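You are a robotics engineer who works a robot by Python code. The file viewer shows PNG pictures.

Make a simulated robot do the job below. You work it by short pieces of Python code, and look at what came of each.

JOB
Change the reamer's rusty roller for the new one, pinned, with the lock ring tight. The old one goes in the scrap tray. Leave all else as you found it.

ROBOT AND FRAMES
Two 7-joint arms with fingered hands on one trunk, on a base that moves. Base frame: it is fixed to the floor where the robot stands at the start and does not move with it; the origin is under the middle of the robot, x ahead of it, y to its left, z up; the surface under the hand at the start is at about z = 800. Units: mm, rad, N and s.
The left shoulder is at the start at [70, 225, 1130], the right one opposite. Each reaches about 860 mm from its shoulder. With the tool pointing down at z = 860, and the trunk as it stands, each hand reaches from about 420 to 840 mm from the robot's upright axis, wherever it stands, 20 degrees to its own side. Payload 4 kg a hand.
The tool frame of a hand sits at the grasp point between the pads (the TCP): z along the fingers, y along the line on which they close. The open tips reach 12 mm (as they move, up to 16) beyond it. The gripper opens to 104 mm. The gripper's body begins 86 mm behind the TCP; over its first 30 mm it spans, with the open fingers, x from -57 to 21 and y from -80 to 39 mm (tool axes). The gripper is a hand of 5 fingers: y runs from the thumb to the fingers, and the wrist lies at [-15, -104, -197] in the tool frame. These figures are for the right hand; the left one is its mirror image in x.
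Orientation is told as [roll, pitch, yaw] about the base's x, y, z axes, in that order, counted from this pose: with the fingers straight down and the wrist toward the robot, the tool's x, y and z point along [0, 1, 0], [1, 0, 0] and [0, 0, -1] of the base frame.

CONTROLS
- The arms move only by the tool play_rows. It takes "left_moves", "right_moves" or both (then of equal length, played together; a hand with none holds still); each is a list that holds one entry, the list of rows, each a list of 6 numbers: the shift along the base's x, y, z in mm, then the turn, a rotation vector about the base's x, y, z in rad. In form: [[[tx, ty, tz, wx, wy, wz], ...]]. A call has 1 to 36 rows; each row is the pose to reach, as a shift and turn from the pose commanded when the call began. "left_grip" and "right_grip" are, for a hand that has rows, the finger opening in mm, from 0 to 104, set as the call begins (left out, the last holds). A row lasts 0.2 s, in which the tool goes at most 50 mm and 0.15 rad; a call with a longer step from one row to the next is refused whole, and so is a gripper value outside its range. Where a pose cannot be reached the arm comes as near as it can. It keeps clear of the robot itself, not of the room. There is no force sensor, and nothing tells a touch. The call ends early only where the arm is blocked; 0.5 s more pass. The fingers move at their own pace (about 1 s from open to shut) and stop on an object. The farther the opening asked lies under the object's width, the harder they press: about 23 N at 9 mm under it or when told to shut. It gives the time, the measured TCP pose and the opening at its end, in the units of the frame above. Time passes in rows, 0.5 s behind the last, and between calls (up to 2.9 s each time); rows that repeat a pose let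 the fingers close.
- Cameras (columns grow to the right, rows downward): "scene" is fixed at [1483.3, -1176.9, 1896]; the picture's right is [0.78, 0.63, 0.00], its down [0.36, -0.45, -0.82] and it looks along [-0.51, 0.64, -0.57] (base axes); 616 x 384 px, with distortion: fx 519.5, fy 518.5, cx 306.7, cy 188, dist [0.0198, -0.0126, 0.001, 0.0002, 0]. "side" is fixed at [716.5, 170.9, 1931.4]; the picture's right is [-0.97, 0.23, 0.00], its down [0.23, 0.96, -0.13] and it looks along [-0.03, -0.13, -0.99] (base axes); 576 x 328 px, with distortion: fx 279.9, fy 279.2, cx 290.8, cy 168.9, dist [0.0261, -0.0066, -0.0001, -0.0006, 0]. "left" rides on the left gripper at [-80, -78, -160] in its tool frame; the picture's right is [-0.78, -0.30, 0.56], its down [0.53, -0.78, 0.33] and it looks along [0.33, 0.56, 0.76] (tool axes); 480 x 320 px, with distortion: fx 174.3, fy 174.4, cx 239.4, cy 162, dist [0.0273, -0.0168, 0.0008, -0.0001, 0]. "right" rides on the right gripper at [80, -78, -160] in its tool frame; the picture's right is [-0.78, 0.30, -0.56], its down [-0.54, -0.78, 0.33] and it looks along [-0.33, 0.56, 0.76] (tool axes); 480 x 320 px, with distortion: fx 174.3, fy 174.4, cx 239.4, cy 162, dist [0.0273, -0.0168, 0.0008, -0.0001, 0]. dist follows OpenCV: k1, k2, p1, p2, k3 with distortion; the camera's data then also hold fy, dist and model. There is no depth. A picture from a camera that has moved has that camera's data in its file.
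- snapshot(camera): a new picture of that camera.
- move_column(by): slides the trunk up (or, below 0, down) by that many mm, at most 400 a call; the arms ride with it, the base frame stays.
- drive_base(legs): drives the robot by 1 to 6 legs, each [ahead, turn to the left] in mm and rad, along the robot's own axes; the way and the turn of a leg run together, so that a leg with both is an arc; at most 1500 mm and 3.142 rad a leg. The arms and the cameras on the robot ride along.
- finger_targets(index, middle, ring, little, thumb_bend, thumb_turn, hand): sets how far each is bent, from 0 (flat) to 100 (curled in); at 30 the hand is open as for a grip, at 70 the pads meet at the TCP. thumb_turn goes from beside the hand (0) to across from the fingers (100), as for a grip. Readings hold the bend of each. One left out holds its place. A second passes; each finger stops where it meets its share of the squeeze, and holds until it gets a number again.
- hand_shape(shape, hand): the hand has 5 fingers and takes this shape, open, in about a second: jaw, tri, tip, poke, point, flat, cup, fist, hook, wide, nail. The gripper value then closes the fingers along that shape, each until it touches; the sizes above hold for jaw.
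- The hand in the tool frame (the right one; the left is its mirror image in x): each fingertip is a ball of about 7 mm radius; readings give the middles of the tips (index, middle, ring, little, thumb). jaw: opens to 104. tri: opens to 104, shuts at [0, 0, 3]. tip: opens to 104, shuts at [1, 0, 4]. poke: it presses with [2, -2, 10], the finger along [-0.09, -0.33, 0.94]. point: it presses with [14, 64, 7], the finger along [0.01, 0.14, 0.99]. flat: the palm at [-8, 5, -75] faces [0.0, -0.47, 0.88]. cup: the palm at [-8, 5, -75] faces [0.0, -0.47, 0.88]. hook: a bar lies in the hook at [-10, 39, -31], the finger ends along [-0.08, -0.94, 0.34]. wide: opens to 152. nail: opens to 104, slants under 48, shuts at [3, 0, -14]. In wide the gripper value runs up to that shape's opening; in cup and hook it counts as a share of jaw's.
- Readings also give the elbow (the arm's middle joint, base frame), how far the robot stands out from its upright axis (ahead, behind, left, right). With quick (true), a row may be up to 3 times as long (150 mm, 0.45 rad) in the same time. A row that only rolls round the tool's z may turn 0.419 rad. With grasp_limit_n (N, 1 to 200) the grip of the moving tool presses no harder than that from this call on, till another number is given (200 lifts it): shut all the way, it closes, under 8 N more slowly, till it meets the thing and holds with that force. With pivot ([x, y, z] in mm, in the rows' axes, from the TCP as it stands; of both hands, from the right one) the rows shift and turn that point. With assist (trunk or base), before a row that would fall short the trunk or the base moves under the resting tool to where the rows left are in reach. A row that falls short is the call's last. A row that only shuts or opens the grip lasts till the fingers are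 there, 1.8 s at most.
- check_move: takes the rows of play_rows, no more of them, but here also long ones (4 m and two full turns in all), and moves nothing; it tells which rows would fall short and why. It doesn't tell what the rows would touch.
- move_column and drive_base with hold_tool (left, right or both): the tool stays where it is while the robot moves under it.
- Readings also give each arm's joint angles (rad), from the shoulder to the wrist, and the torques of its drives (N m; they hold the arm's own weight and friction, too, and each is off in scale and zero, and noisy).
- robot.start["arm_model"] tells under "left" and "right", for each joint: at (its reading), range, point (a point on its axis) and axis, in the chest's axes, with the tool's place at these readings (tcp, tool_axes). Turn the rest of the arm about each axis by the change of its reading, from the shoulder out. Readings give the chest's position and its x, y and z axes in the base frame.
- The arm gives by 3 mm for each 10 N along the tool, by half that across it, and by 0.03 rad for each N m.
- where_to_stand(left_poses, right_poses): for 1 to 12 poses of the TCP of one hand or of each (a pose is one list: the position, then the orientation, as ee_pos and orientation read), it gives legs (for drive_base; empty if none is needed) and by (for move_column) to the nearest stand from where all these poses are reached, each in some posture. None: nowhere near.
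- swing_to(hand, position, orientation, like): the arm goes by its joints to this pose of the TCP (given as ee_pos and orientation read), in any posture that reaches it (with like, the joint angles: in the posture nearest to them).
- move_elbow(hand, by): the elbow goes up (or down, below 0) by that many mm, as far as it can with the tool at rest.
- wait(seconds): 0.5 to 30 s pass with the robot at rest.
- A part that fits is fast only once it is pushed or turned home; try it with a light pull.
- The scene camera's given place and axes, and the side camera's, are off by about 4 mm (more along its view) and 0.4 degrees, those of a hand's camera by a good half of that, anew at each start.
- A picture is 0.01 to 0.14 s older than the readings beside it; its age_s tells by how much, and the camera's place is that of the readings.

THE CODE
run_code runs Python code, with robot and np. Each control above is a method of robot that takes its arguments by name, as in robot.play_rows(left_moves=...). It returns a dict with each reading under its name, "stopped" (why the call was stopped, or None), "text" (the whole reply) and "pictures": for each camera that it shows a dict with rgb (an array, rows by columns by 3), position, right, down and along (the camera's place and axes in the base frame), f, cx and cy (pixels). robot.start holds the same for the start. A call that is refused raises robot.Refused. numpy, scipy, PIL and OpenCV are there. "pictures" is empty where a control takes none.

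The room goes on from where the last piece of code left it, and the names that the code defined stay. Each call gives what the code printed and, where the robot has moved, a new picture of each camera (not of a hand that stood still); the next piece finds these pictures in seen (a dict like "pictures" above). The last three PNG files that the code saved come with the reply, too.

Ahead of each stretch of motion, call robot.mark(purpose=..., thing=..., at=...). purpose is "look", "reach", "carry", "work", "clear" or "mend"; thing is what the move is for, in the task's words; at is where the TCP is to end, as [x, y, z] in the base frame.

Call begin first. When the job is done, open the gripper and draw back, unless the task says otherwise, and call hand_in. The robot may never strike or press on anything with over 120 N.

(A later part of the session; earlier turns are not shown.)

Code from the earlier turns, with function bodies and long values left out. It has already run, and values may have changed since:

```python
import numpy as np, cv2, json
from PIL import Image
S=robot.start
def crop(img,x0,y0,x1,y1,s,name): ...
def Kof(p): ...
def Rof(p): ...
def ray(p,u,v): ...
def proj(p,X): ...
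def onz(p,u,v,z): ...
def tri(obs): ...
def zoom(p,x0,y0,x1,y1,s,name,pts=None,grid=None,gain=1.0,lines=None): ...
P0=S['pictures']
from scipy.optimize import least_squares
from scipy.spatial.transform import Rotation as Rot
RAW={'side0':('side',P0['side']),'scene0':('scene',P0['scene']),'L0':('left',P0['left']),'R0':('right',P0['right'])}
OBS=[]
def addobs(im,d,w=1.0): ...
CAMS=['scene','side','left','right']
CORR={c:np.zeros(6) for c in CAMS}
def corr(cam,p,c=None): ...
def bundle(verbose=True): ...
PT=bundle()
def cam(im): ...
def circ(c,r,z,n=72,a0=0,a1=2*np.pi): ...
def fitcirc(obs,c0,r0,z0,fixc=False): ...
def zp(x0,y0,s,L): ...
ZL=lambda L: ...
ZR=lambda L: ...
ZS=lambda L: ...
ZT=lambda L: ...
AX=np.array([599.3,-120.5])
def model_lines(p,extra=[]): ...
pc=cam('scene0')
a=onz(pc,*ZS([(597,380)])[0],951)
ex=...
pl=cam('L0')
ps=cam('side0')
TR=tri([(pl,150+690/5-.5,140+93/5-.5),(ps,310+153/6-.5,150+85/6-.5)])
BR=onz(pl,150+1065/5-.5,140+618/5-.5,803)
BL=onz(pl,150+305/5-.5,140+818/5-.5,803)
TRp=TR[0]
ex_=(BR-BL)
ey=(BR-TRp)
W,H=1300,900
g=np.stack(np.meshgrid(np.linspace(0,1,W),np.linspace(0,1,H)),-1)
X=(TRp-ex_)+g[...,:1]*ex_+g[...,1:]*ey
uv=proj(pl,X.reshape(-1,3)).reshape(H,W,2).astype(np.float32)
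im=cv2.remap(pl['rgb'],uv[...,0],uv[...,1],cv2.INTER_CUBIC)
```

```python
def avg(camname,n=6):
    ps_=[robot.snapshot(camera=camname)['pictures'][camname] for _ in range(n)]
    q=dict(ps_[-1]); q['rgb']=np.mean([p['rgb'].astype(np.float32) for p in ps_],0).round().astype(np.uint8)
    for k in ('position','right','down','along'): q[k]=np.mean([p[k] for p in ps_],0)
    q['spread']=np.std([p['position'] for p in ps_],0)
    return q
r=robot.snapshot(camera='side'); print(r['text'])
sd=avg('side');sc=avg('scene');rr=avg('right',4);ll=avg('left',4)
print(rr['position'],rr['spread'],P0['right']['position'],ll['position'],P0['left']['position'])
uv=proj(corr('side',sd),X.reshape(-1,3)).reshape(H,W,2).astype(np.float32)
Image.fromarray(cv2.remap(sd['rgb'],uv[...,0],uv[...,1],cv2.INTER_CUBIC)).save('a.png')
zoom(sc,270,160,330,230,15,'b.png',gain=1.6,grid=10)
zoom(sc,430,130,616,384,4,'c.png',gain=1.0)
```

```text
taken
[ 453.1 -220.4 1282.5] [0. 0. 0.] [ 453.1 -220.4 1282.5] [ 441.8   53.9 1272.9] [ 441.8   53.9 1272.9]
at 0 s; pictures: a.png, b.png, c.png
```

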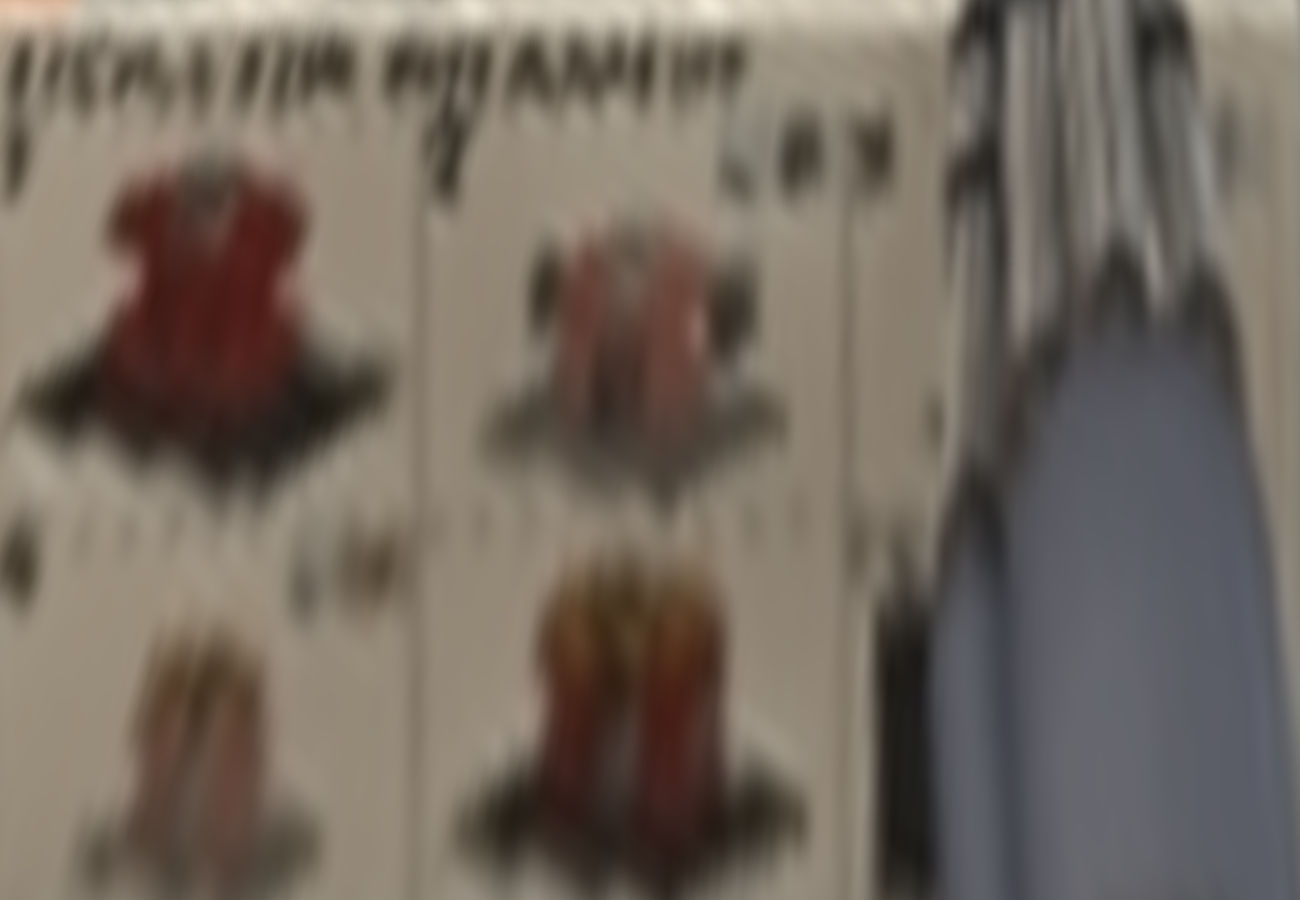

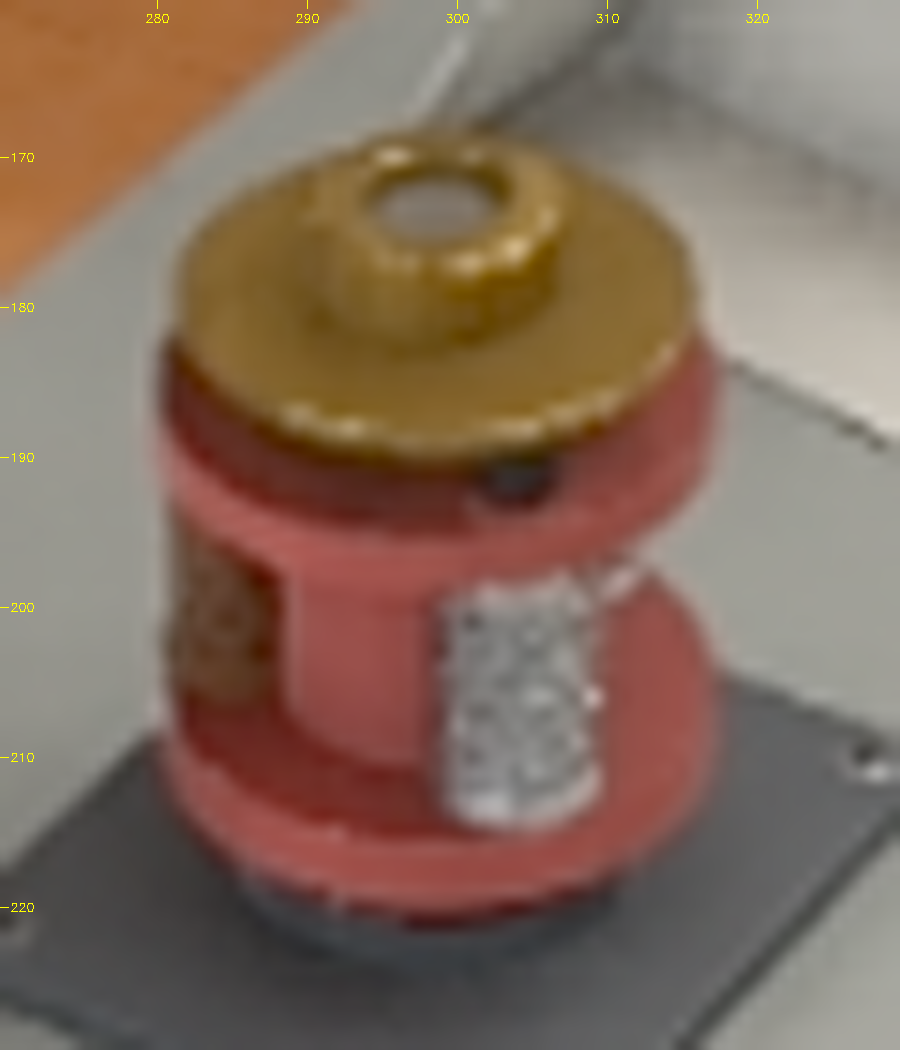

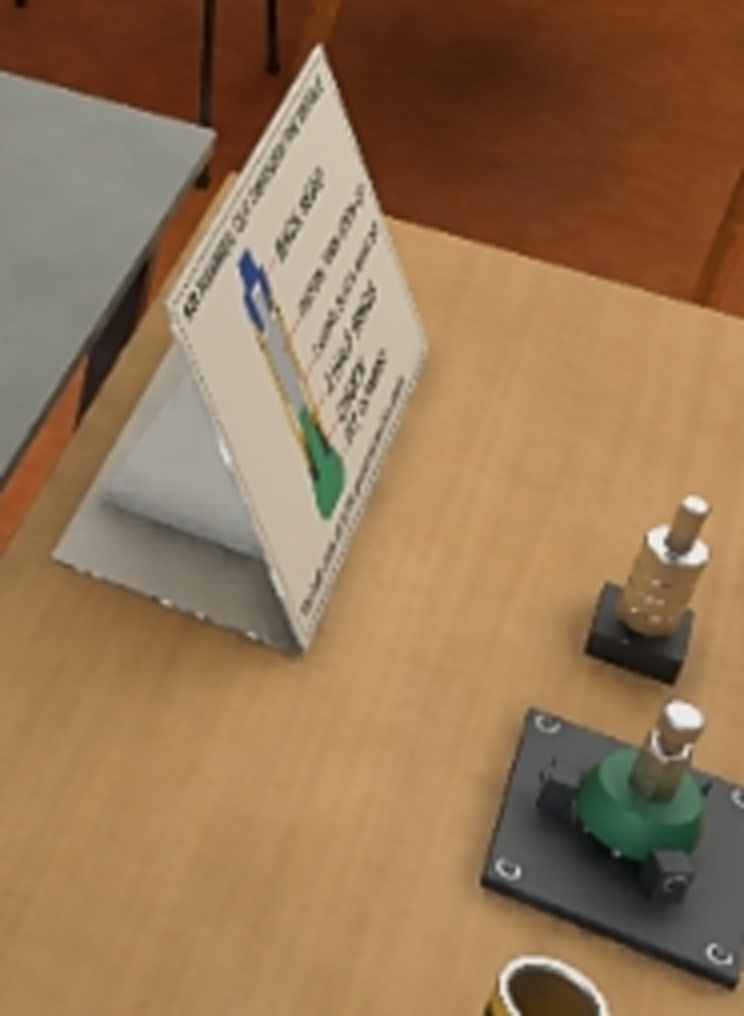

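```python
AM=S['arm_model']
R0=np.array([[0,1,0],[1,0,0],[0,0,-1.]]).T
def Rrpy(o): return Rot.from_euler('xyz',o).as_matrix()@R0
def rpy(R): return Rot.from_matrix(R@R0.T).as_euler('xyz')
def Ryaw(deg): return Rrpy([0,0,np.radians(deg)])
def Rside(az,tilt):
    a,t=np.radians([az,tilt]); z=np.array([np.cos(a)*np.cos(t),np.sin(a)*np.cos(t),-np.sin(t)]); y=np.array([np.sin(a),-np.cos(a),0]); return np.c_[np.cross(y,z),y,z]
def fk(h,q,chest):
    m=AM[h];R=np.eye(3);t=np.zeros(3);pts=[];axs=[]
    for i in range(7):
        p=np.array(m['point'][i]);a=np.array(m['axis'][i]);a=a/np.linalg.norm(a)
        pts.append(R@p+t+chest);axs.append(R@a)
        Ri=Rot.from_rotvec(a*(q[i]-m['at'][i])).as_matrix()
        t=R@(p-Ri@p)+t;R=R@Ri
    return R@np.array(m['tcp'])+t+chest,R@np.array(m['tool_axes']).T,np.array(pts),np.array(axs)
def ik(h,pos,R,q0,chest,wq=0.5,margin=.05):
    rg=np.array(AM[h]['range']);lo=rg[:,0]+margin;hi=rg[:,1]-margin
    def res(q):
        p,Rr,_,_=fk(h,q,chest)
        return np.r_[p-pos,200*Rot.from_matrix(Rr@R.T).as_rotvec(),wq*(q-q0)]
    s=least_squares(res,np.clip(q0,lo+1e-3,hi-1e-3),bounds=(lo,hi))
    return s.x,np.linalg.norm(s.fun[:6])
CH=np.array(S['chest position'])
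qR=np.array(S['right_joint angles']);qL=np.array(S['left_joint angles'])
print(fk('right',qR,CH)[0],fk('left',qL,CH)[0])
pts=fk('right',qR,CH)[2];print('upper',np.linalg.norm(pts[3]-pts[1]),'fore',np.linalg.norm(pts[5]-pts[3]))
for sgn in (1,-1):
    q=qR.copy()
    for y in range(0,sgn*220,sgn*20):
        q,e=ik('right',np.r_[AX,980],Ryaw(y),q,CH)
        print(y,q.round(2),round(e,1),fk('right',q,CH)[2][3].round())
        if e>5:break
# tray corners, table edge
pc=cam('scene0');ps=cam('side0')
for a,b in [((255,62),(975,343)),((495,130),(767,462)),((312,365),(607,200)),((58,285),(812,90))]:
    print('tray',tri([(pc,*zp(180,210,7,[a])[0]),(ps,*ZT([b])[0])]))
print('edge',onz(ps,*ZT([(860,50)])[0],800),onz(ps,*ZT([(1080,565)])[0],800),onz(ps,417,268,800))
```

```text
[ 531.54908884 -301.48905801 1123.34599354] [ 521.49840069  134.04153865 1113.87133009]
upper 330.6060015817976 fore 310.6140199884522
0 [ 1.27  0.55 -1.03  1.77 -2.33  1.65 -2.17] 0.0 [ 352. -383. 1055.]
20 [ 1.25  0.61 -0.98  1.75 -2.16  1.47 -2.54] 0.0 [ 340. -401. 1052.]
40 [ 1.27  0.65 -1.    1.66 -1.91  1.34 -2.95] 0.0 [ 335. -412. 1061.]
60 [ 1.91  0.73 -1.92  1.76 -1.57  0.75 -2.95] 48.6 [ 317. -431. 1212.]
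0 [ 1.27  0.55 -1.03  1.77 -2.33  1.65 -2.17] 0.0 [ 352. -383. 1055.]
-20 [ 1.29  0.45 -1.06  1.73 -2.45  1.87 -1.87] 0.0 [ 366. -354. 1057.]
-40 [ 1.47  0.41 -1.29  1.63 -2.32  1.96 -1.46] 0.0 [ 381. -338. 1105.]
-60 [ 1.68  0.33 -1.58  1.47 -2.03  1.96 -1.07] 0.0 [ 388. -312. 1165.]
-80 [ 1.8   0.21 -1.79  1.28 -1.75  1.96 -0.78] 0.0 [ 390. -275. 1201.]
-100 [ 1.87  0.09 -1.98  1.05 -1.45  1.96 -0.57] 0.0 [ 389. -236. 1220.]
-120 [ 1.91 -0.04 -2.25  0.81 -1.09  1.96 -0.42] 0.0 [ 386. -195. 1228.]
-140 [ 1.92 -0.12 -2.52  0.66 -0.71  1.96 -0.24] 7.0 [ 383. -176. 1228.]
tray (array([ 427.65464285, -332.82367696,  844.40565715]), [array([-0., -0.]), array([-0.,  0.])])
tray (array([ 545.89189889, -296.61564922,  842.07407763]), [array([-0.1, -0. ]), array([-0.,  0.])])
tray (array([ 592.38252   , -454.40202535,  840.18766291]), [array([-0., -0.]), array([-0.,  0.])])
tray (array([ 473.97057876, -488.86491492,  841.29046826]), [array([0.3, 0.2]), array([ 0.2, -0.2])])
edge [ 435.05840976 -529.38285534  800.        ] [ 392.56394574 -221.41383008  800.        ] [299.06804234 521.48232115 800.        ]
at 0 s; pictures: none, as the robot has not moved
```

```python
rng=np.random.default_rng(0)
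def sols(h,pos,R,chest,n=25):
    rg=np.array(AM[h]['range']);out=[]
    for _ in range(n):
        q0=np.r_[rng.uniform(0,2),rng.uniform(0,1.2),rng.uniform(-2,1),rng.uniform(.5,2.2),rng.uniform(rg[4:,0],rg[4:,1])]
        q,e=ik(h,pos,R,q0,chest,wq=.05)
        if e<1: out.append(q)
    return out
for dz in (0,120):
  ch=CH+[0,0,dz]
  for name,qs in (('now',qR),('flip',qR*[1,1,1,1,1,-1,1]+[0,0,0,0,np.pi,0,np.pi])):
    rngs=[]
    for sgn in (1,-1):
        q=qs.copy();last=None
        for y in range(0,sgn*260,sgn*10):
            q,e=ik('right',np.r_[AX,980],Ryaw(y),q,ch)
            if e>2:break
            last=(y,q.round(2),fk('right',q,ch)[2][3].round())
        print(dz,name,last)
for dz in (0,-60,-120):
  ch=CH+[0,0,dz]
  for az in (-20,0,20):
    for tilt in (25,35):
        R=Rside(az,tilt);p=np.array([877.5,-327.6,832]);w=p+R@[-15,-104,-197]
        print(dz,az,tilt,w.round(),round(np.linalg.norm(w-(ch+[70,-225,0]))))
```

```text
0 now (40, array([ 1.27,  0.65, -1.  ,  1.66, -1.91,  1.34, -2.95]), array([ 335., -412., 1061.]))
0 now (-130, array([ 1.92, -0.13, -2.49,  0.68, -0.82,  1.96, -0.38]), array([ 382., -171., 1228.]))
0 flip (150, array([ 1.73,  0.11, -1.96,  0.48,  2.48, -1.96, -2.19]), array([ 398., -243., 1176.]))
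0 flip (-130, array([ 1.92, -0.13, -2.49,  0.68,  2.33, -1.96,  2.76]), array([ 382., -171., 1228.]))
120 now (40, array([ 1.13,  0.69, -1.17,  1.65, -2.02,  1.06, -2.95]), array([ 315., -421., 1144.]))
120 now (-150, array([ 1.58, -0.18, -2.52,  0.33, -0.75,  1.96, -0.16]), array([ 394., -155., 1239.]))
120 flip (160, array([ 1.49, -0.04, -1.98,  0.19,  2.32, -1.96, -2.52]), array([ 398., -192., 1217.]))
120 flip (-140, array([ 1.59, -0.1 , -2.16,  0.49,  1.99, -1.95,  2.95]), array([ 398., -176., 1245.]))
0 -20 25 [ 739. -167.  902.] 709
0 -20 35 [ 753. -172.  933.] 712
0 0 25 [ 693. -224.  902.] 662
0 0 35 [ 708. -224.  933.] 666
0 20 25 [ 668. -293.  902.] 643
0 20 35 [ 682. -288.  933.] 645
-60 -20 25 [ 739. -167.  902.] 692
-60 -20 35 [ 753. -172.  933.] 698
-60 0 25 [ 693. -224.  902.] 644
-60 0 35 [ 708. -224.  933.] 651
-60 20 25 [ 668. -293.  902.] 624
-60 20 35 [ 682. -288.  933.] 630
-120 -20 25 [ 739. -167.  902.] 680
-120 -20 35 [ 753. -172.  933.] 689
-120 0 25 [ 693. -224.  902.] 631
-120 0 35 [ 708. -224.  933.] 641
-120 20 25 [ 668. -293.  902.] 611
-120 20 35 [ 682. -288.  933.] 619
at 0 s; pictures: none, as the robot has not moved
```

```python
def track(h,q,poses,ch,n=6):
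    p0,Ra,_,_=fk(h,q,ch)
    for nm,p,R in poses:
        rv=Rot.from_matrix(R@Ra.T).as_rotvec();mx=0
        for s in np.linspace(0,1,n+1)[1:]:
            q,e=ik(h,p0+(np.array(p)-p0)*s,Rot.from_rotvec(rv*s).as_matrix()@Ra,q,ch);mx=max(mx,e)
        pts=fk(h,q,ch)[2]
        print('  ',nm,q.round(2),'err',round(mx,1),'elbow',pts[3].round(),'wrist',pts[5].round())
        p0,Ra=np.array(p,float),R
    return q
for dz in (0,-80):
  ch=CH+[0,0,dz]
  for name,qs in (('now',qR),('flip',qR*[1,1,1,1,1,-1,1]+[0,0,0,0,np.pi,0,np.pi])):
    print(dz,name)
    track('right',qs,[('ring',[599,-120,980],Ryaw(0)),('ringdown',[750,-190,835],Ryaw(20)),('pre',[500,-200,960],Rside(31,40)),('old',[561,-144,892],Rside(31,30)),('tray',[510,-393,850],Rside(0,45)),('new',[877,-328,832],Rside(28,30))],ch)
  print('left');track('left',qL,[('pin',[561,-144,960],Ryaw(-59)),('pinup',[561,-144,1050],Ryaw(-59))],ch)
def rows_to(cur_p,cur_R,poses):
    return [list(np.r_[np.array(p,float)-cur_p,Rot.from_matrix(R@cur_R.T).as_rotvec()]) for p,R in poses]
pr=np.array(S['right_ee_pos']);Rr=Rrpy(S['right_orientation'])
r=robot.check_move(right_moves=[rows_to(pr,Rr,[([599,-120,1030],Ryaw(-60))]+[([599,-120,980],Ryaw(y)) for y in (-60,-80,-100,-120,-90,-60,-30,0,20,40,50,60,80)])]);print(r['text'])
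```

```text
0 now
   ring [ 1.28  0.55 -1.04  1.77 -2.33  1.65 -2.17] err 0.0 elbow [ 352. -383. 1057.] wrist [ 495. -135. 1177.]
   ringdown [ 1.51  0.45 -1.82  0.92 -1.57  0.67 -2.95] err 3.2 elbow [ 375. -353. 1107.] wrist [ 654. -237. 1032.]
   pre [ 1.34  1.02 -1.56  2.46 -2.81  1.66 -0.39] err 5.1 elbow [ 255. -496. 1088.] wrist [ 314. -192. 1076.]
   old [ 1.9   0.4  -2.52  2.18 -2.81  1.47  0.53] err 8.3 elbow [ 368. -343. 1217.] wrist [ 357. -137.  984.]
   tray [ 1.88  1.05 -2.52  2.18 -2.73  1.49  0.19] err 5.9 elbow [ 243. -505. 1168.] wrist [ 360. -289.  979.]
   new [ 1.27  0.2  -2.19  0.13 -2.22  0.12 -0.56] err 2.1 elbow [ 379. -274. 1022.] wrist [ 669. -319.  918.]
0 flip
   ring [ 1.28  0.55 -1.04  1.77  0.81 -1.65  0.97] err 0.0 elbow [ 352. -383. 1057.] wrist [ 495. -135. 1177.]
   ringdown [ 1.19  0.4  -1.03  0.89  1.04 -0.98  0.04] err 0.0 elbow [ 363. -339. 1024.] wrist [ 657. -240. 1032.]
   pre [ 0.33  0.48 -0.4   2.46 -0.09 -1.78  1.82] err 5.0 elbow [ 185. -370.  856.] wrist [ 314. -192. 1076.]
   old [ 0.23  0.38 -0.56  2.18 -0.38 -1.34  2.05] err 0.0 elbow [ 157. -337.  832.] wrist [ 354. -146.  978.]
   tray [ 0.04  0.6  -0.14  2.18 -0.24 -1.62  2.08] err 0.0 elbow [ 101. -409.  858.] wrist [ 360. -289.  979.]
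   new [ 1.17  0.17 -0.44  0.13 -0.15 -0.16  1.91] err 2.1 elbow [ 379. -274. 1021.] wrist [ 669. -319.  918.]
left
   pin [ 1.29  0.02 -1.07  1.35  1.07 -1.32  0.14] err 0.0 elbow [ 391.  213. 1047.] wrist [ 520.  -47. 1157.]
   pinup [ 1.45 -0.03 -0.99  1.28  1.16 -1.44  0.14] err 0.0 elbow [ 399.  200. 1102.] wrist [ 520.  -47. 1247.]
-80 now
   ring [ 1.44  0.51 -0.99  1.71 -2.22  1.76 -2.21] err 0.0 elbow [ 366. -372. 1023.] wrist [ 495. -135. 1177.]
   ringdown [ 1.61  0.49 -1.74  0.98 -1.57  0.83 -2.95] err 2.5 elbow [ 371. -363. 1061.] wrist [ 654. -238. 1032.]
   pre [ 1.07  0.89 -0.89  2.46 -2.64  1.91 -0.77] err 8.6 elbow [ 270. -471.  956.] wrist [ 318. -191. 1081.]
   old [ 1.85  0.7  -2.16  2.28 -2.81  1.52  0.13] err 2.8 elbow [ 327. -425. 1112.] wrist [ 354. -146.  978.]
   tray [ 1.98  1.21 -2.31  2.28 -2.61  1.59 -0.08] err 0.0 elbow [ 197. -528. 1091.] wrist [ 360. -289.  979.]
   new [ 1.53  0.4  -2.19  0.62 -2.49  0.33 -0.33] err 0.0 elbow [ 380. -340. 1026.] wrist [ 671. -320.  918.]
-80 flip
   ring [ 1.44  0.51 -0.99  1.71  0.92 -1.76  0.93] err 0.0 elbow [ 366. -372. 1023.] wrist [ 495. -135. 1177.]
   ringdown [ 1.29  0.42 -1.    0.96  1.05 -1.13  0.07] err 0.0 elbow [ 370. -345.  977.] wrist [ 657. -240. 1032.]
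   pre [ 0.95  0.81 -0.75  2.46  0.43 -1.96  2.27] err 8.6 elbow [ 272. -455.  925.] wrist [ 318. -191. 1081.]
   old [ 0.67  0.63 -0.85  2.28 -0.09 -1.65  2.31] err 2.8 elbow [ 252. -406.  842.] wrist [ 354. -146.  978.]
   tray [ 0.42  1.07 -0.5   2.28  0.18 -1.83  2.45] err 0.0 elbow [ 155. -510.  905.] wrist [ 360. -289.  979.]
   new [ 1.13  0.37 -0.75  0.62  0.21 -0.51  1.91] err 0.0 elbow [ 360. -331.  931.] wrist [ 671. -320.  918.]
left
   pin [ 1.42 -0.02 -0.99  1.29  1.14 -1.44  0.13] err 0.0 elbow [ 399.  200. 1013.] wrist [ 520.  -47. 1157.]
   pinup [ 1.61 -0.09 -0.91  1.14  1.22 -1.54  0.1 ] err 0.0 elbow [ 398.  181. 1074.] wrist [ 520.  -47. 1247.]
right hand would fall short: row 12, 13, 14 (row 12: joint 7 at its end (1 is at the shoulder); short by 0.0 mm and 0.087 rad; another posture of the arm reaches the last pose; with assist the robot looks for a place from which the rows are in reach)
right fingertips at the last pose, as now bent (base frame): [[603.0, -61.0, 978.0], [620.0, -63.0, 977.0], [636.0, -66.0, 981.0], [651.0, -71.0, 1000.0], [588.0, -177.0, 979.0]]
at 0 s; pictures: scene, side
```

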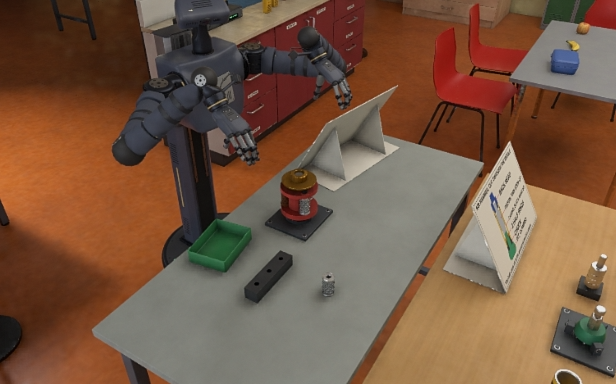

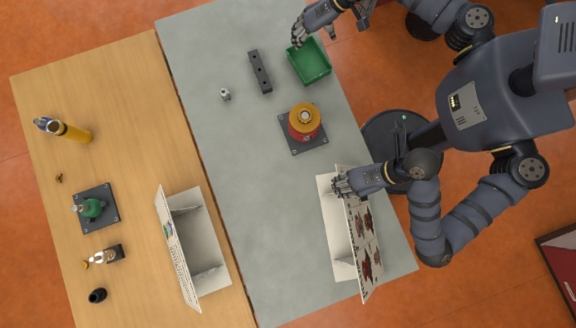

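```python
qf=qR*[1,1,1,1,1,-1,1]+[0,0,0,0,np.pi,0,np.pi]
qf=track('right',qf,[('above',[599.3,-120.5,1065],Ryaw(-60))],CH)
LAST=S
CMD={'left':[np.array(S['left_ee_pos']),Rrpy(S['left_orientation'])],'right':[np.array(S['right_ee_pos']),Rrpy(S['right_orientation'])]}
def show(r,hs=('right',)):
    global LAST
    LAST=r
    print('t',r['time_s'],'stopped',r['stopped'],'chest',r['chest position'])
    for h in hs:
        print(h,'pos',r[h+'_ee_pos'],'ori',np.degrees(r[h+'_orientation']).round(1),'gap',r[h+'_finger_gap'],r[h+'_shape'],'bend',r[h+'_bend'])
        Rm=Rrpy(r[h+'_orientation'])
        print('  err',(np.array(r[h+'_ee_pos'])-CMD[h][0]).round(1),np.degrees(Rot.from_matrix(Rm@CMD[h][1].T).as_rotvec()).round(1),'tips',r[h+'_fingertips'])
        print('  q',r[h+'_joint angles'],'tau',r[h+'_joint torques'],'elbow',r[h+'_elbow'])
robot.mark(purpose='reach',thing='lock ring',at=[599.3,-120.5,981])
try:
    r=robot.swing_to(hand='right',position=[599.3,-120.5,1065],orientation=[0,0,float(np.radians(-60))],like=[float(x) for x in qf])
    CMD['right']=[np.array([599.3,-120.5,1065]),Ryaw(-60)]
    print(r['text'][:300]);show(r)
    r=robot.hand_shape(shape='tri',hand='right');show(r)
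except robot.Refused as e: print('refused',e)
```

```text
above [ 1.91  0.3  -1.66  1.39  1.31 -1.96  2.  ] err 0.0 elbow [ 375. -303. 1235.] wrist [ 534.  -38. 1262.]
time_s: 5.9
left_ee_pos: [521.1, 135.1, 1113.3]
left_orientation: [0.001, 0.0, 0.0]
left_finger_gap: 103.4
left_shape: jaw
left_bend: [30.0, 30.0, 30.0, 30.0, 30.0, 97.0]
left_fingertips: [[-5.6, 58.1, 2.9], [11.2, 58.7, 4.2], [27.9, 59.5, 0.6], [43.5, 57.3, -18.5], [-0.2, -59.7, 2.1]]
left_joint an
t 5.9 stopped None chest [0.1, 0.8, 1131.2]
right pos [600.1, -121.2, 1065.1] ori [  0.    0.3 -59.9] gap 103.7 jaw bend [30.0, 30.0, 30.0, 30.0, 30.0, 97.0]
  err [ 0.8 -0.7  0.1] [0.2 0.1 0.1] tips [[5.6, 57.9, 2.5], [-10.8, 59.1, 4.5], [-27.9, 58.8, -0.4], [-42.6, 56.9, -19.7], [0.6, -58.9, 2.2]]
  q [1.965, 0.291, -1.749, 1.391, 1.381, -1.895, 2.016] tau [17.05, 0.35, 6.47, -2.26, -0.68, -0.28, -0.05] elbow [369.5, -302.6, 1254.0]
t 6.8 stopped None chest [0.1, 0.8, 1131.2]
right pos [600.2, -120.9, 1064.8] ori [  0.    0.3 -59.8] gap 102.0 tri bend [31.0, 30.0, 93.0, 92.0, 30.0, 97.0]
  err [ 0.9 -0.4 -0.2] [0.3 0.2 0.2] tips [[7.5, 58.3, 3.1], [-8.6, 59.3, 3.8], [-25.0, -6.5, -51.6], [-35.8, -9.0, -55.4], [0.6, -58.9, 2.2]]
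  q [1.963, 0.291, -1.749, 1.391, 1.381, -1.894, 2.016] tau [17.67, 0.07, 6.25, -2.0, -0.6, -0.33, -0.04] elbow [369.3, -301.1, 1252.5]
at 7 s; pictures: scene, right, side
```

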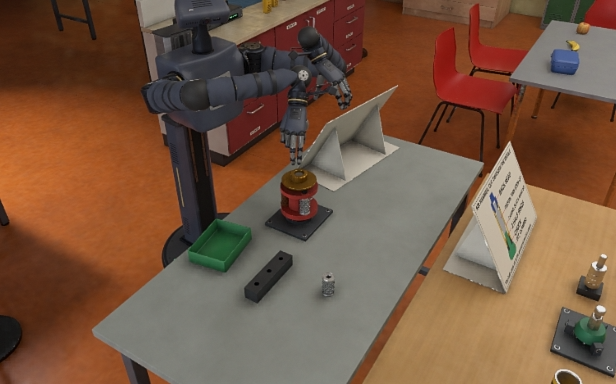

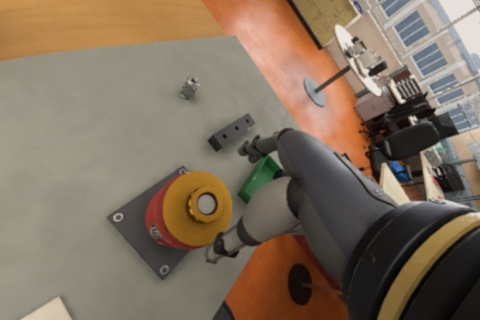

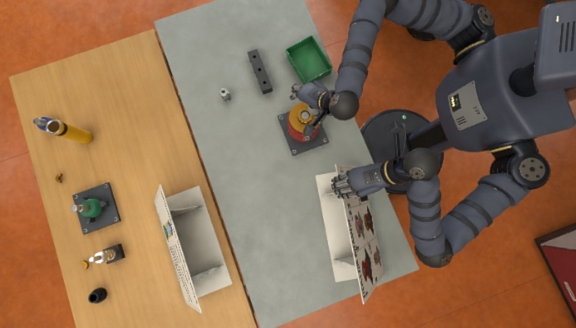

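```python
RAW['R1']=('right',seen['right'])
p=cam('R1')
zoom(p,100,155,250,290,7,'a.png',grid=10,gain=1.3,pts=proj(p,[PT[k] for k in ('A','B','C','stud')]))
zoom(p,170,65,270,160,9,'b.png',grid=10,gain=1.5,pts=proj(p,[PT[k] for k in ('h1','h2','h3','nr')]))
print({k:proj(p,PT[k])[0].round(1) for k in PT})
pr,Rr=CMD['right']
r=robot.check_move(right_moves=[rows_to(pr,Rr,[([599,-120,981],Ryaw(y)) for y in (-60,-30,0,30,60,90,105,119)])]);print(r['text'])
```

```text
{'A': array([180.9, 172.2]), 'B': array([115.8, 217.6]), 'C': array([162.3, 271.1]), 'D': array([215.1, 214.3]), 'h1': array([246. , 121.2]), 'h2': array([235.3, 128.3]), 'h3': array([223. , 136.3]), 'nr': array([191.8,  80.7]), 'stud': array([204.7, 204.7])}
every row is in reach
right fingertips at the last pose, as now bent (base frame): [[564.0, -73.0, 978.0], [578.0, -64.0, 977.0], [625.0, -115.0, 1033.0], [635.0, -110.0, 1036.0], [628.0, -172.0, 979.0]]
at 7 s; pictures: scene, side, a.png, b.png
```

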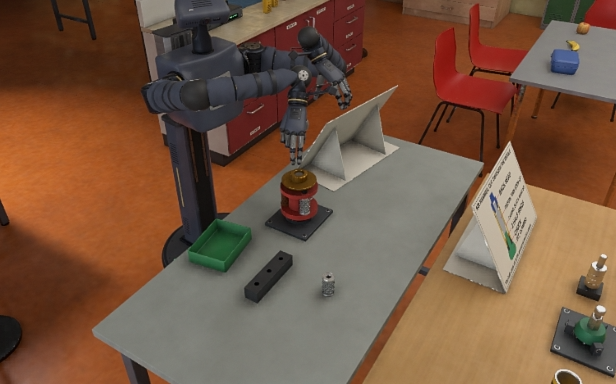

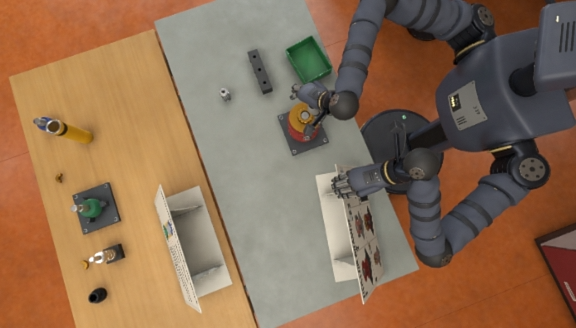

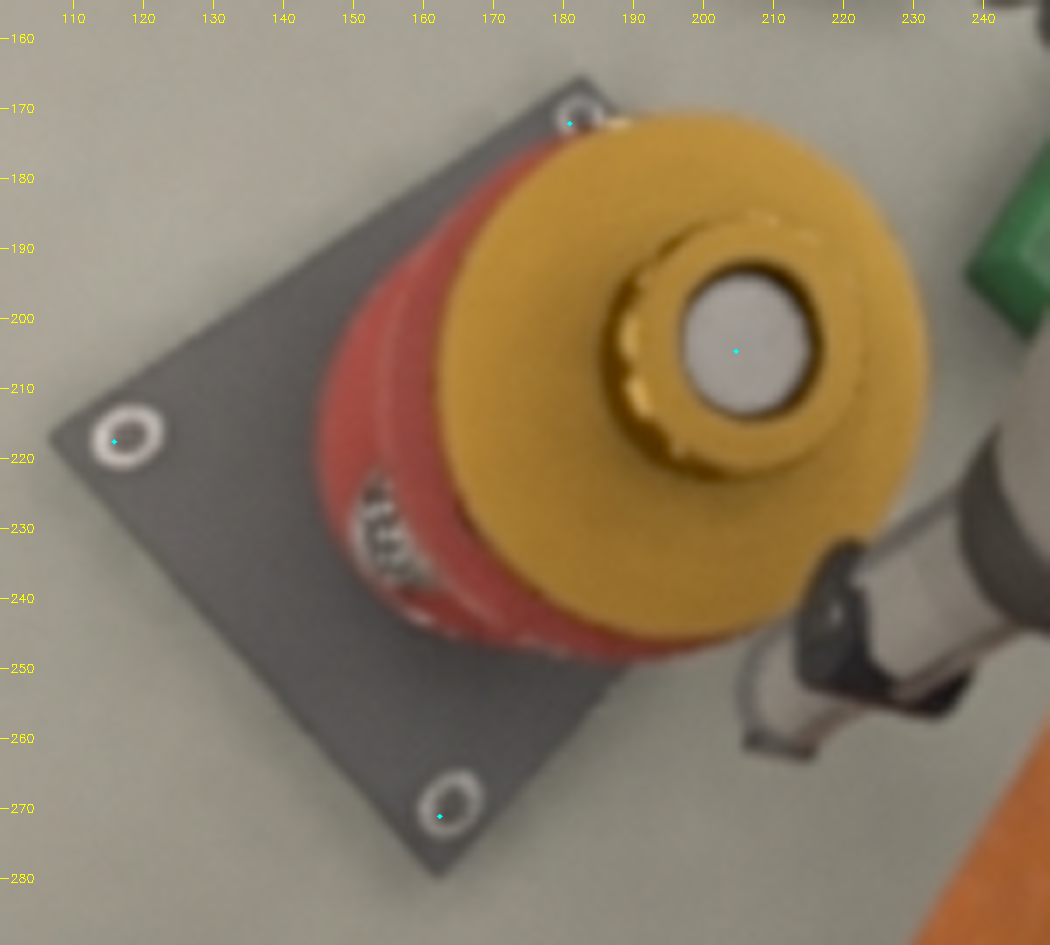

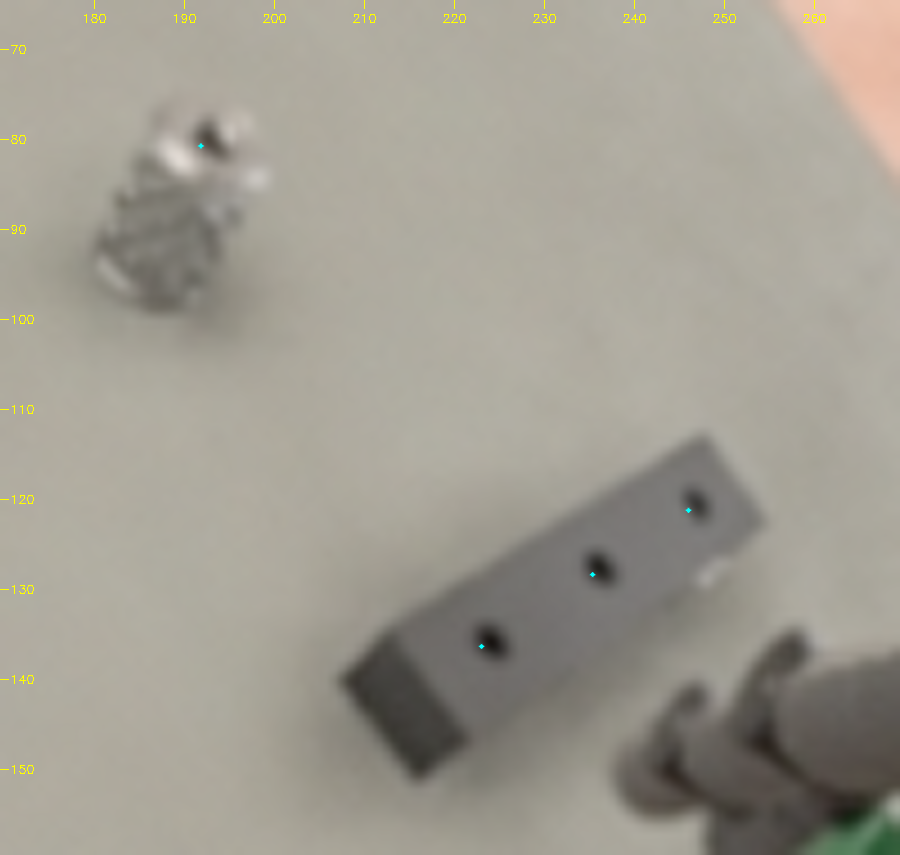

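```python
addobs('R1',dict(zip(['A','B','C','stud'],zp(100,155,7,[(579,117),(127,436),(451,803),(746,344)]))))
addobs('R1',dict(zip(['h1','h2','h3','nr'],zp(170,65,9,[(696,503),(599,568),(491,641),(210,138)]))))
PER={}
def cam(im): 
    c,p=RAW[im]; return corr(c,p,CORR[c]+PER.get(im,0))
def bundle(verbose=True):
    names=sorted({o[1] for o in OBS}); ims=sorted({o[0] for o in OBS if RAW[o[0]][0] in ('left','right')})
    X0=[tri([(RAW[o[0]][1],o[2],o[3]) for o in OBS if o[1]==n])[0] for n in names]
    n0=24+6*len(ims)
    x0=np.r_[np.zeros(n0),np.ravel(X0)]
    def res(x):
        r=[]
        cc={im:corr(RAW[im][0],RAW[im][1],x[6*CAMS.index(RAW[im][0]):][:6]+(x[24+6*ims.index(im):][:6] if im in ims else 0)) for im in {o[0] for o in OBS}}
        for im,n,u,v,w in OBS:
            r+=list((proj(cc[im],x[n0+3*names.index(n):][:3])[0]-[u,v])/0.3*w)
        for i,c in enumerate(CAMS):
            s=1 if i<2 else .55
            r+=list(x[6*i:6*i+3]/(np.array([2.3,2.3,4])*s))+list(x[6*i+3:6*i+6]/(0.0045*s))
        for i in range(len(ims)):
            r+=list(x[24+6*i:][:3]/.5)+list(x[24+6*i+3:][:3]/.0015)
        return np.array(r)
    sol=least_squares(res,x0,x_scale=np.r_[np.tile([1,1,1,.002,.002,.002],4+len(ims)),np.ones(3*len(names))])
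    for i,c in enumerate(CAMS): CORR[c]=sol.x[6*i:6*i+6]
    for i,im in enumerate(ims): PER[im]=sol.x[24+6*i:][:6]
    sd=np.sqrt(np.diag(np.linalg.inv(sol.jac.T@sol.jac)))
    PT={n:sol.x[n0+3*i:][:3] for i,n in enumerate(names)}
    if verbose:
        for i,n in enumerate(names): print(n,PT[n].round(1),sd[n0+3*i:][:3].round(1))
        for c in CAMS: print(c,CORR[c].round(4))
        r=sol.fun[:2*len(OBS)].reshape(-1,2)*.3
        print('rms',r.std().round(2),[ (OBS[i][0],OBS[i][1],r[i].round(1)) for i in np.argsort(-np.abs(r).max(1))[:4]])
    return PT
np.set_printoptions(suppress=True,linewidth=160)
PT=bundle()
print(np.mean([PT[k] for k in 'ABCD'],0))
```

```text
A [ 675.1 -189.3  812.7] [1.1 1.1 2.2]
B [654.6 -37.4 813.7] [1.  1.  2.4]
C [522.3 -54.7 814.5] [1.1 1.1 2.4]
D [ 542.1 -206.8  813.3] [1.1 1.1 2.2]
h1 [ 723.9 -458.8  840.1] [1.2 1.3 2. ]
h2 [ 715.8 -399.   839.8] [1.1 1.2 2. ]
h3 [ 708.3 -339.6  840. ] [1.1 1.2 2. ]
nr [ 876.4 -329.2  862.8] [1.2 1.2 2. ]
stud [ 597.8 -121.8  982.3] [0.9 0.9 1.6]
scene [-0.2755  0.6197  2.0105  0.0039  0.0028  0.0041]
side [ 0.132   1.5663 -0.3734  0.0035  0.0007 -0.0001]
left [ 0.0138 -0.3739 -2.9442  0.0009 -0.002   0.0004]
right [ 0.038   0.9991  1.0061  0.003  -0.0021 -0.0005]
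rms 0.09 [('side0', 'stud', array([0.1, 0.2])), ('L0', 'B', array([-0. ,  0.2])), ('L0', 'stud', array([-0.1, -0.2])), ('scene0', 'stud', array([-0.2,  0.2]))]
[ 598.54223601 -122.05773673  813.55552934]
at 7 s; pictures: none, as the robot has not moved
```

```python
AX=np.array([598.2,-121.9])
def path(h,wps,v=35.,w=0.13,ease=True):
    """wps: list of (pos,R[,v]); returns poses, one per row"""
    p,R=CMD[h];out=[]
    for wp in wps:
        p2=np.array(wp[0],float);R2=R if wp[1] is None else wp[1];vv=wp[2] if len(wp)>2 else v
        rv=Rot.from_matrix(R2@R.T).as_rotvec()
        n=max(1,int(np.ceil(max(np.linalg.norm(p2-p)/vv,np.linalg.norm(rv)/w)-1e-6)))
        for i in range(1,n+1): out.append((p+(p2-p)*i/n,Rot.from_rotvec(rv*i/n).as_matrix()@R))
        p,R=p2,R2
    return out
def mkrows(h,poses): return [[[float(x) for x in r] for r in rows_to(*CMD[h],poses)]]
def play(h,poses,grip=None,quiet=False,**kw):
    global LAST
    a={h+'_moves':mkrows(h,poses)}
    if grip is not None:a[h+'_grip']=grip
    r=robot.play_rows(**a,**kw)
    if r['stopped'] is None: CMD[h]=[poses[-1][0].copy(),poses[-1][1].copy()]
    else: print('!!',r['text'])
    LAST=r
    if not quiet: show(r,(h,))
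    return r
def go(h,wps,grip=None,v=35.,w=.13,quiet=False,**kw): return play(h,path(h,wps,v,w),grip,quiet,**kw)
def grip(h,g,n=1,quiet=False,**kw): return play(h,[tuple(CMD[h])]*n,g,quiet,**kw)
def check(h,poses): print(robot.check_move(**{h+'_moves':mkrows(h,poses)})['text'])
r=go('right',[(np.r_[AX,1000],None,33),(np.r_[AX,981],None,12)],grip=76)
r=grip('right',0)
zoom(avg('scene',3),265,130,335,230,10,'a.png',gain=1.5)
```

```text
t 8.3 stopped None chest [0.6, 0.7, 1129.1]
right pos [598.3, -121.7, 981.3] ori [  0.    0.3 -59.8] gap 77.7 tri bend [41.0, 41.0, 95.0, 96.0, 40.0, 99.0]
  err [0.1 0.2 0.3] [0.3 0.2 0.2] tips [[8.6, 45.0, 4.4], [-8.3, 44.2, 4.7], [-24.8, -6.9, -55.1], [-36.0, -7.7, -61.8], [-0.6, -44.9, 2.9]]
  q [1.922, 0.286, -1.927, 1.471, 1.4, -1.721, 2.147] tau [17.57, 1.2, 6.02, -2.17, -0.56, -0.5, -0.05] elbow [376.2, -302.0, 1232.3]
t 11.2 stopped None chest [1.1, 0.8, 1129.1]
right pos [598.6, -121.7, 981.1] ori [  0.    0.3 -59.8] gap 39.5 tri bend [53.0, 52.0, 100.0, 100.0, 55.0, 100.0]
  err [0.4 0.2 0.1] [0.3 0.2 0.2] tips [[8.9, 28.6, 4.3], [-8.8, 29.9, 4.2], [-24.7, -8.2, -61.7], [-36.1, -7.1, -67.8], [0.9, -26.9, 2.8]]
  q [1.922, 0.288, -1.927, 1.473, 1.4, -1.721, 2.147] tau [18.61, 1.48, 6.46, -1.78, -0.56, -0.74, 0.02] elbow [376.0, -301.2, 1234.7]
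at 11 s; pictures: scene, right, side, a.png
```

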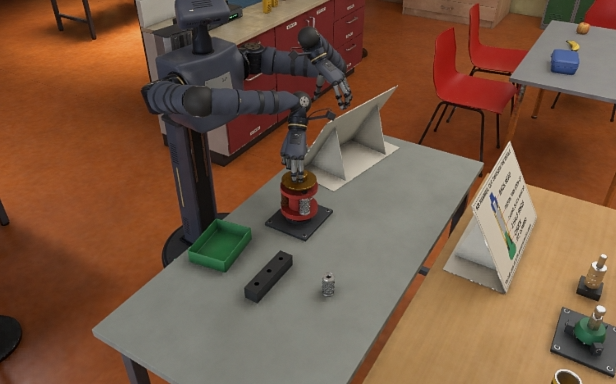

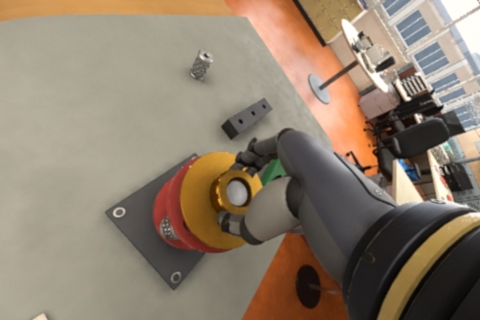

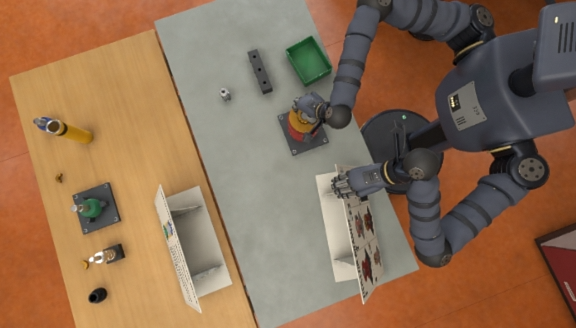

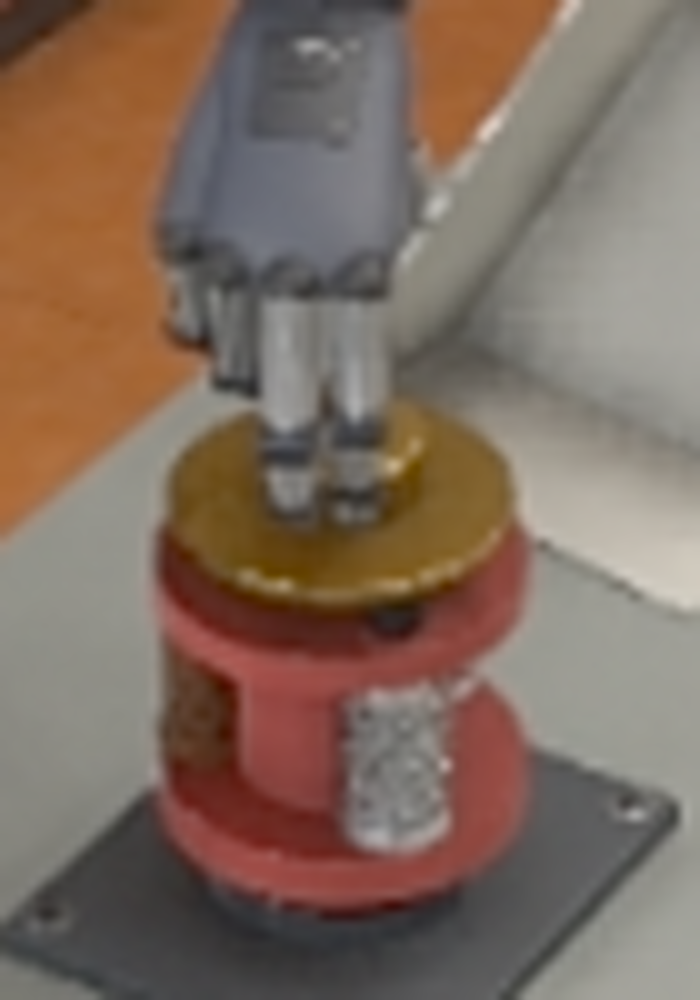

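```python
RAW['R2']=('right',seen['right']);p=cam('R2')
def tipsW(r,h): return np.array(r[h+'_ee_pos'])+np.array(r[h+'_fingertips'])@Rrpy(r[h+'_orientation']).T
tw=tipsW(LAST,'right');print(tw.round(1))
zoom(p,170,125,310,265,7,'a.png',grid=10,gain=1.5,pts=proj(p,tw[[0,1,4]]),lines=[proj(p,circ(AX,26,985.5)),proj(p,circ(AX,56,963.5))])
pl=corr('left',avg('left',3))
zoom(pl,350,20,480,160,7,'b.png',grid=10,gain=1.5,pts=proj(pl,tw[[0,1,4]]))
```

```text
[[ 620.7 -141.9  976.6]
 [ 606.  -151.9  976.7]
 [ 573.3 -127.4 1042.8]
 [ 564.  -134.1 1048.9]
 [ 585.8  -98.   978.5]]
at 11 s; pictures: a.png, b.png
```

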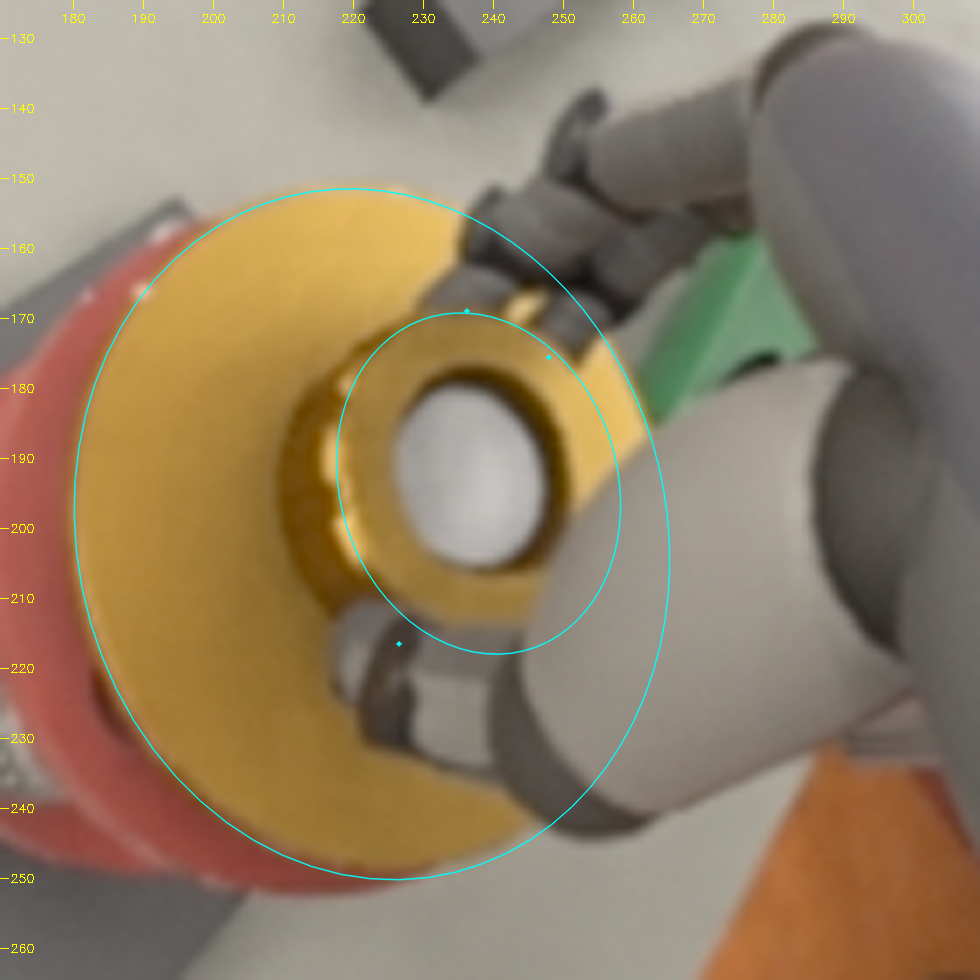

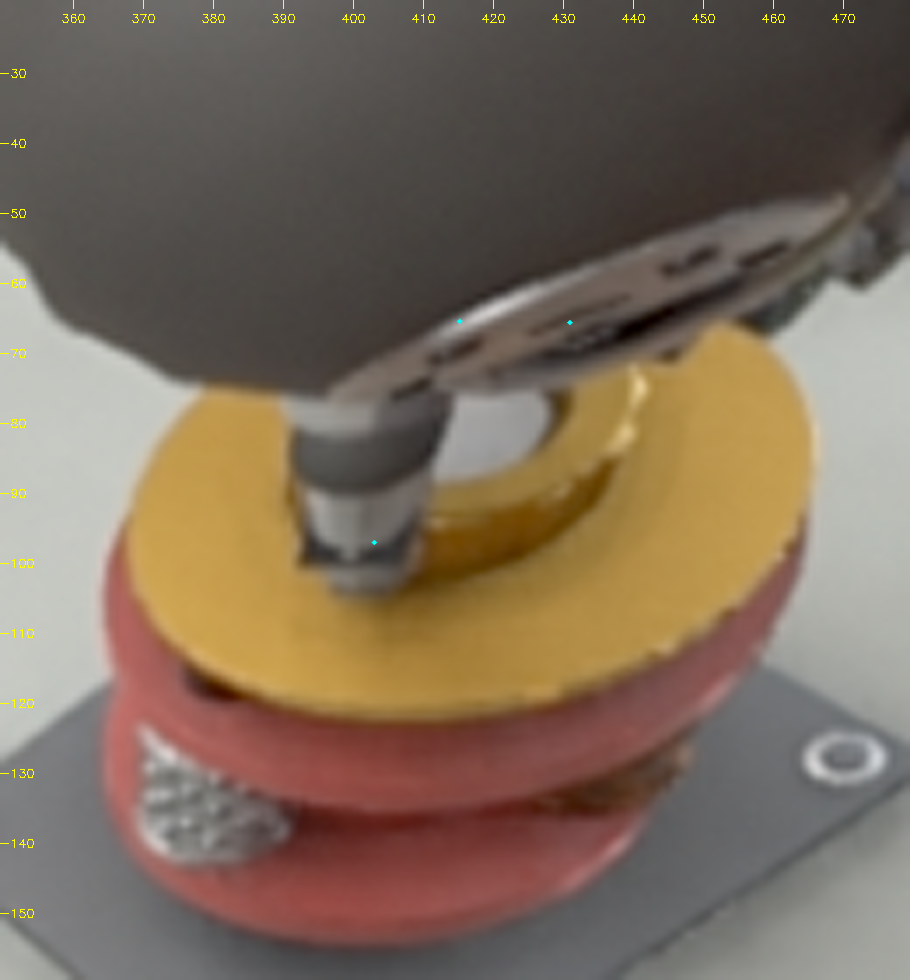

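```python
robot.mark(purpose='work',thing='lock ring',at=[598.2,-121.9,983])
r=go('right',[(np.r_[AX,981.5],Ryaw(10))],w=.14)
RAW['R3']=('right',robot.snapshot(camera='right')['pictures']['right']);p=cam('R3')
zoom(p,170,125,310,265,7,'a.png',grid=10,gain=1.5,lines=[proj(p,circ(AX,26,985.5)),proj(p,circ(AX,56,963.5))])
zoom(avg('scene',3),265,130,335,230,10,'b.png',gain=1.5)
```

```text
t 13.4 stopped None chest [1.2, 0.1, 1130.9]
right pos [596.7, -121.7, 981.4] ori [-0.2 -0.1 10. ] gap 36.9 tri bend [54.0, 53.0, 100.0, 100.0, 56.0, 100.0]
  err [-1.5  0.2 -0.1] [-0.2 -0.1 -0. ] tips [[10.8, 27.0, 4.3], [-7.7, 30.4, 4.5], [-26.0, -4.7, -66.1], [-36.6, -5.7, -70.9], [-0.4, -27.8, 3.1]]
  q [1.93, 0.656, -1.897, 1.775, 1.264, -1.049, 1.072] tau [17.55, 0.86, 8.63, -3.87, -1.37, 0.19, -0.14] elbow [327.8, -409.1, 1222.3]
at 13 s; pictures: scene, right, side, a.png, b.png
```

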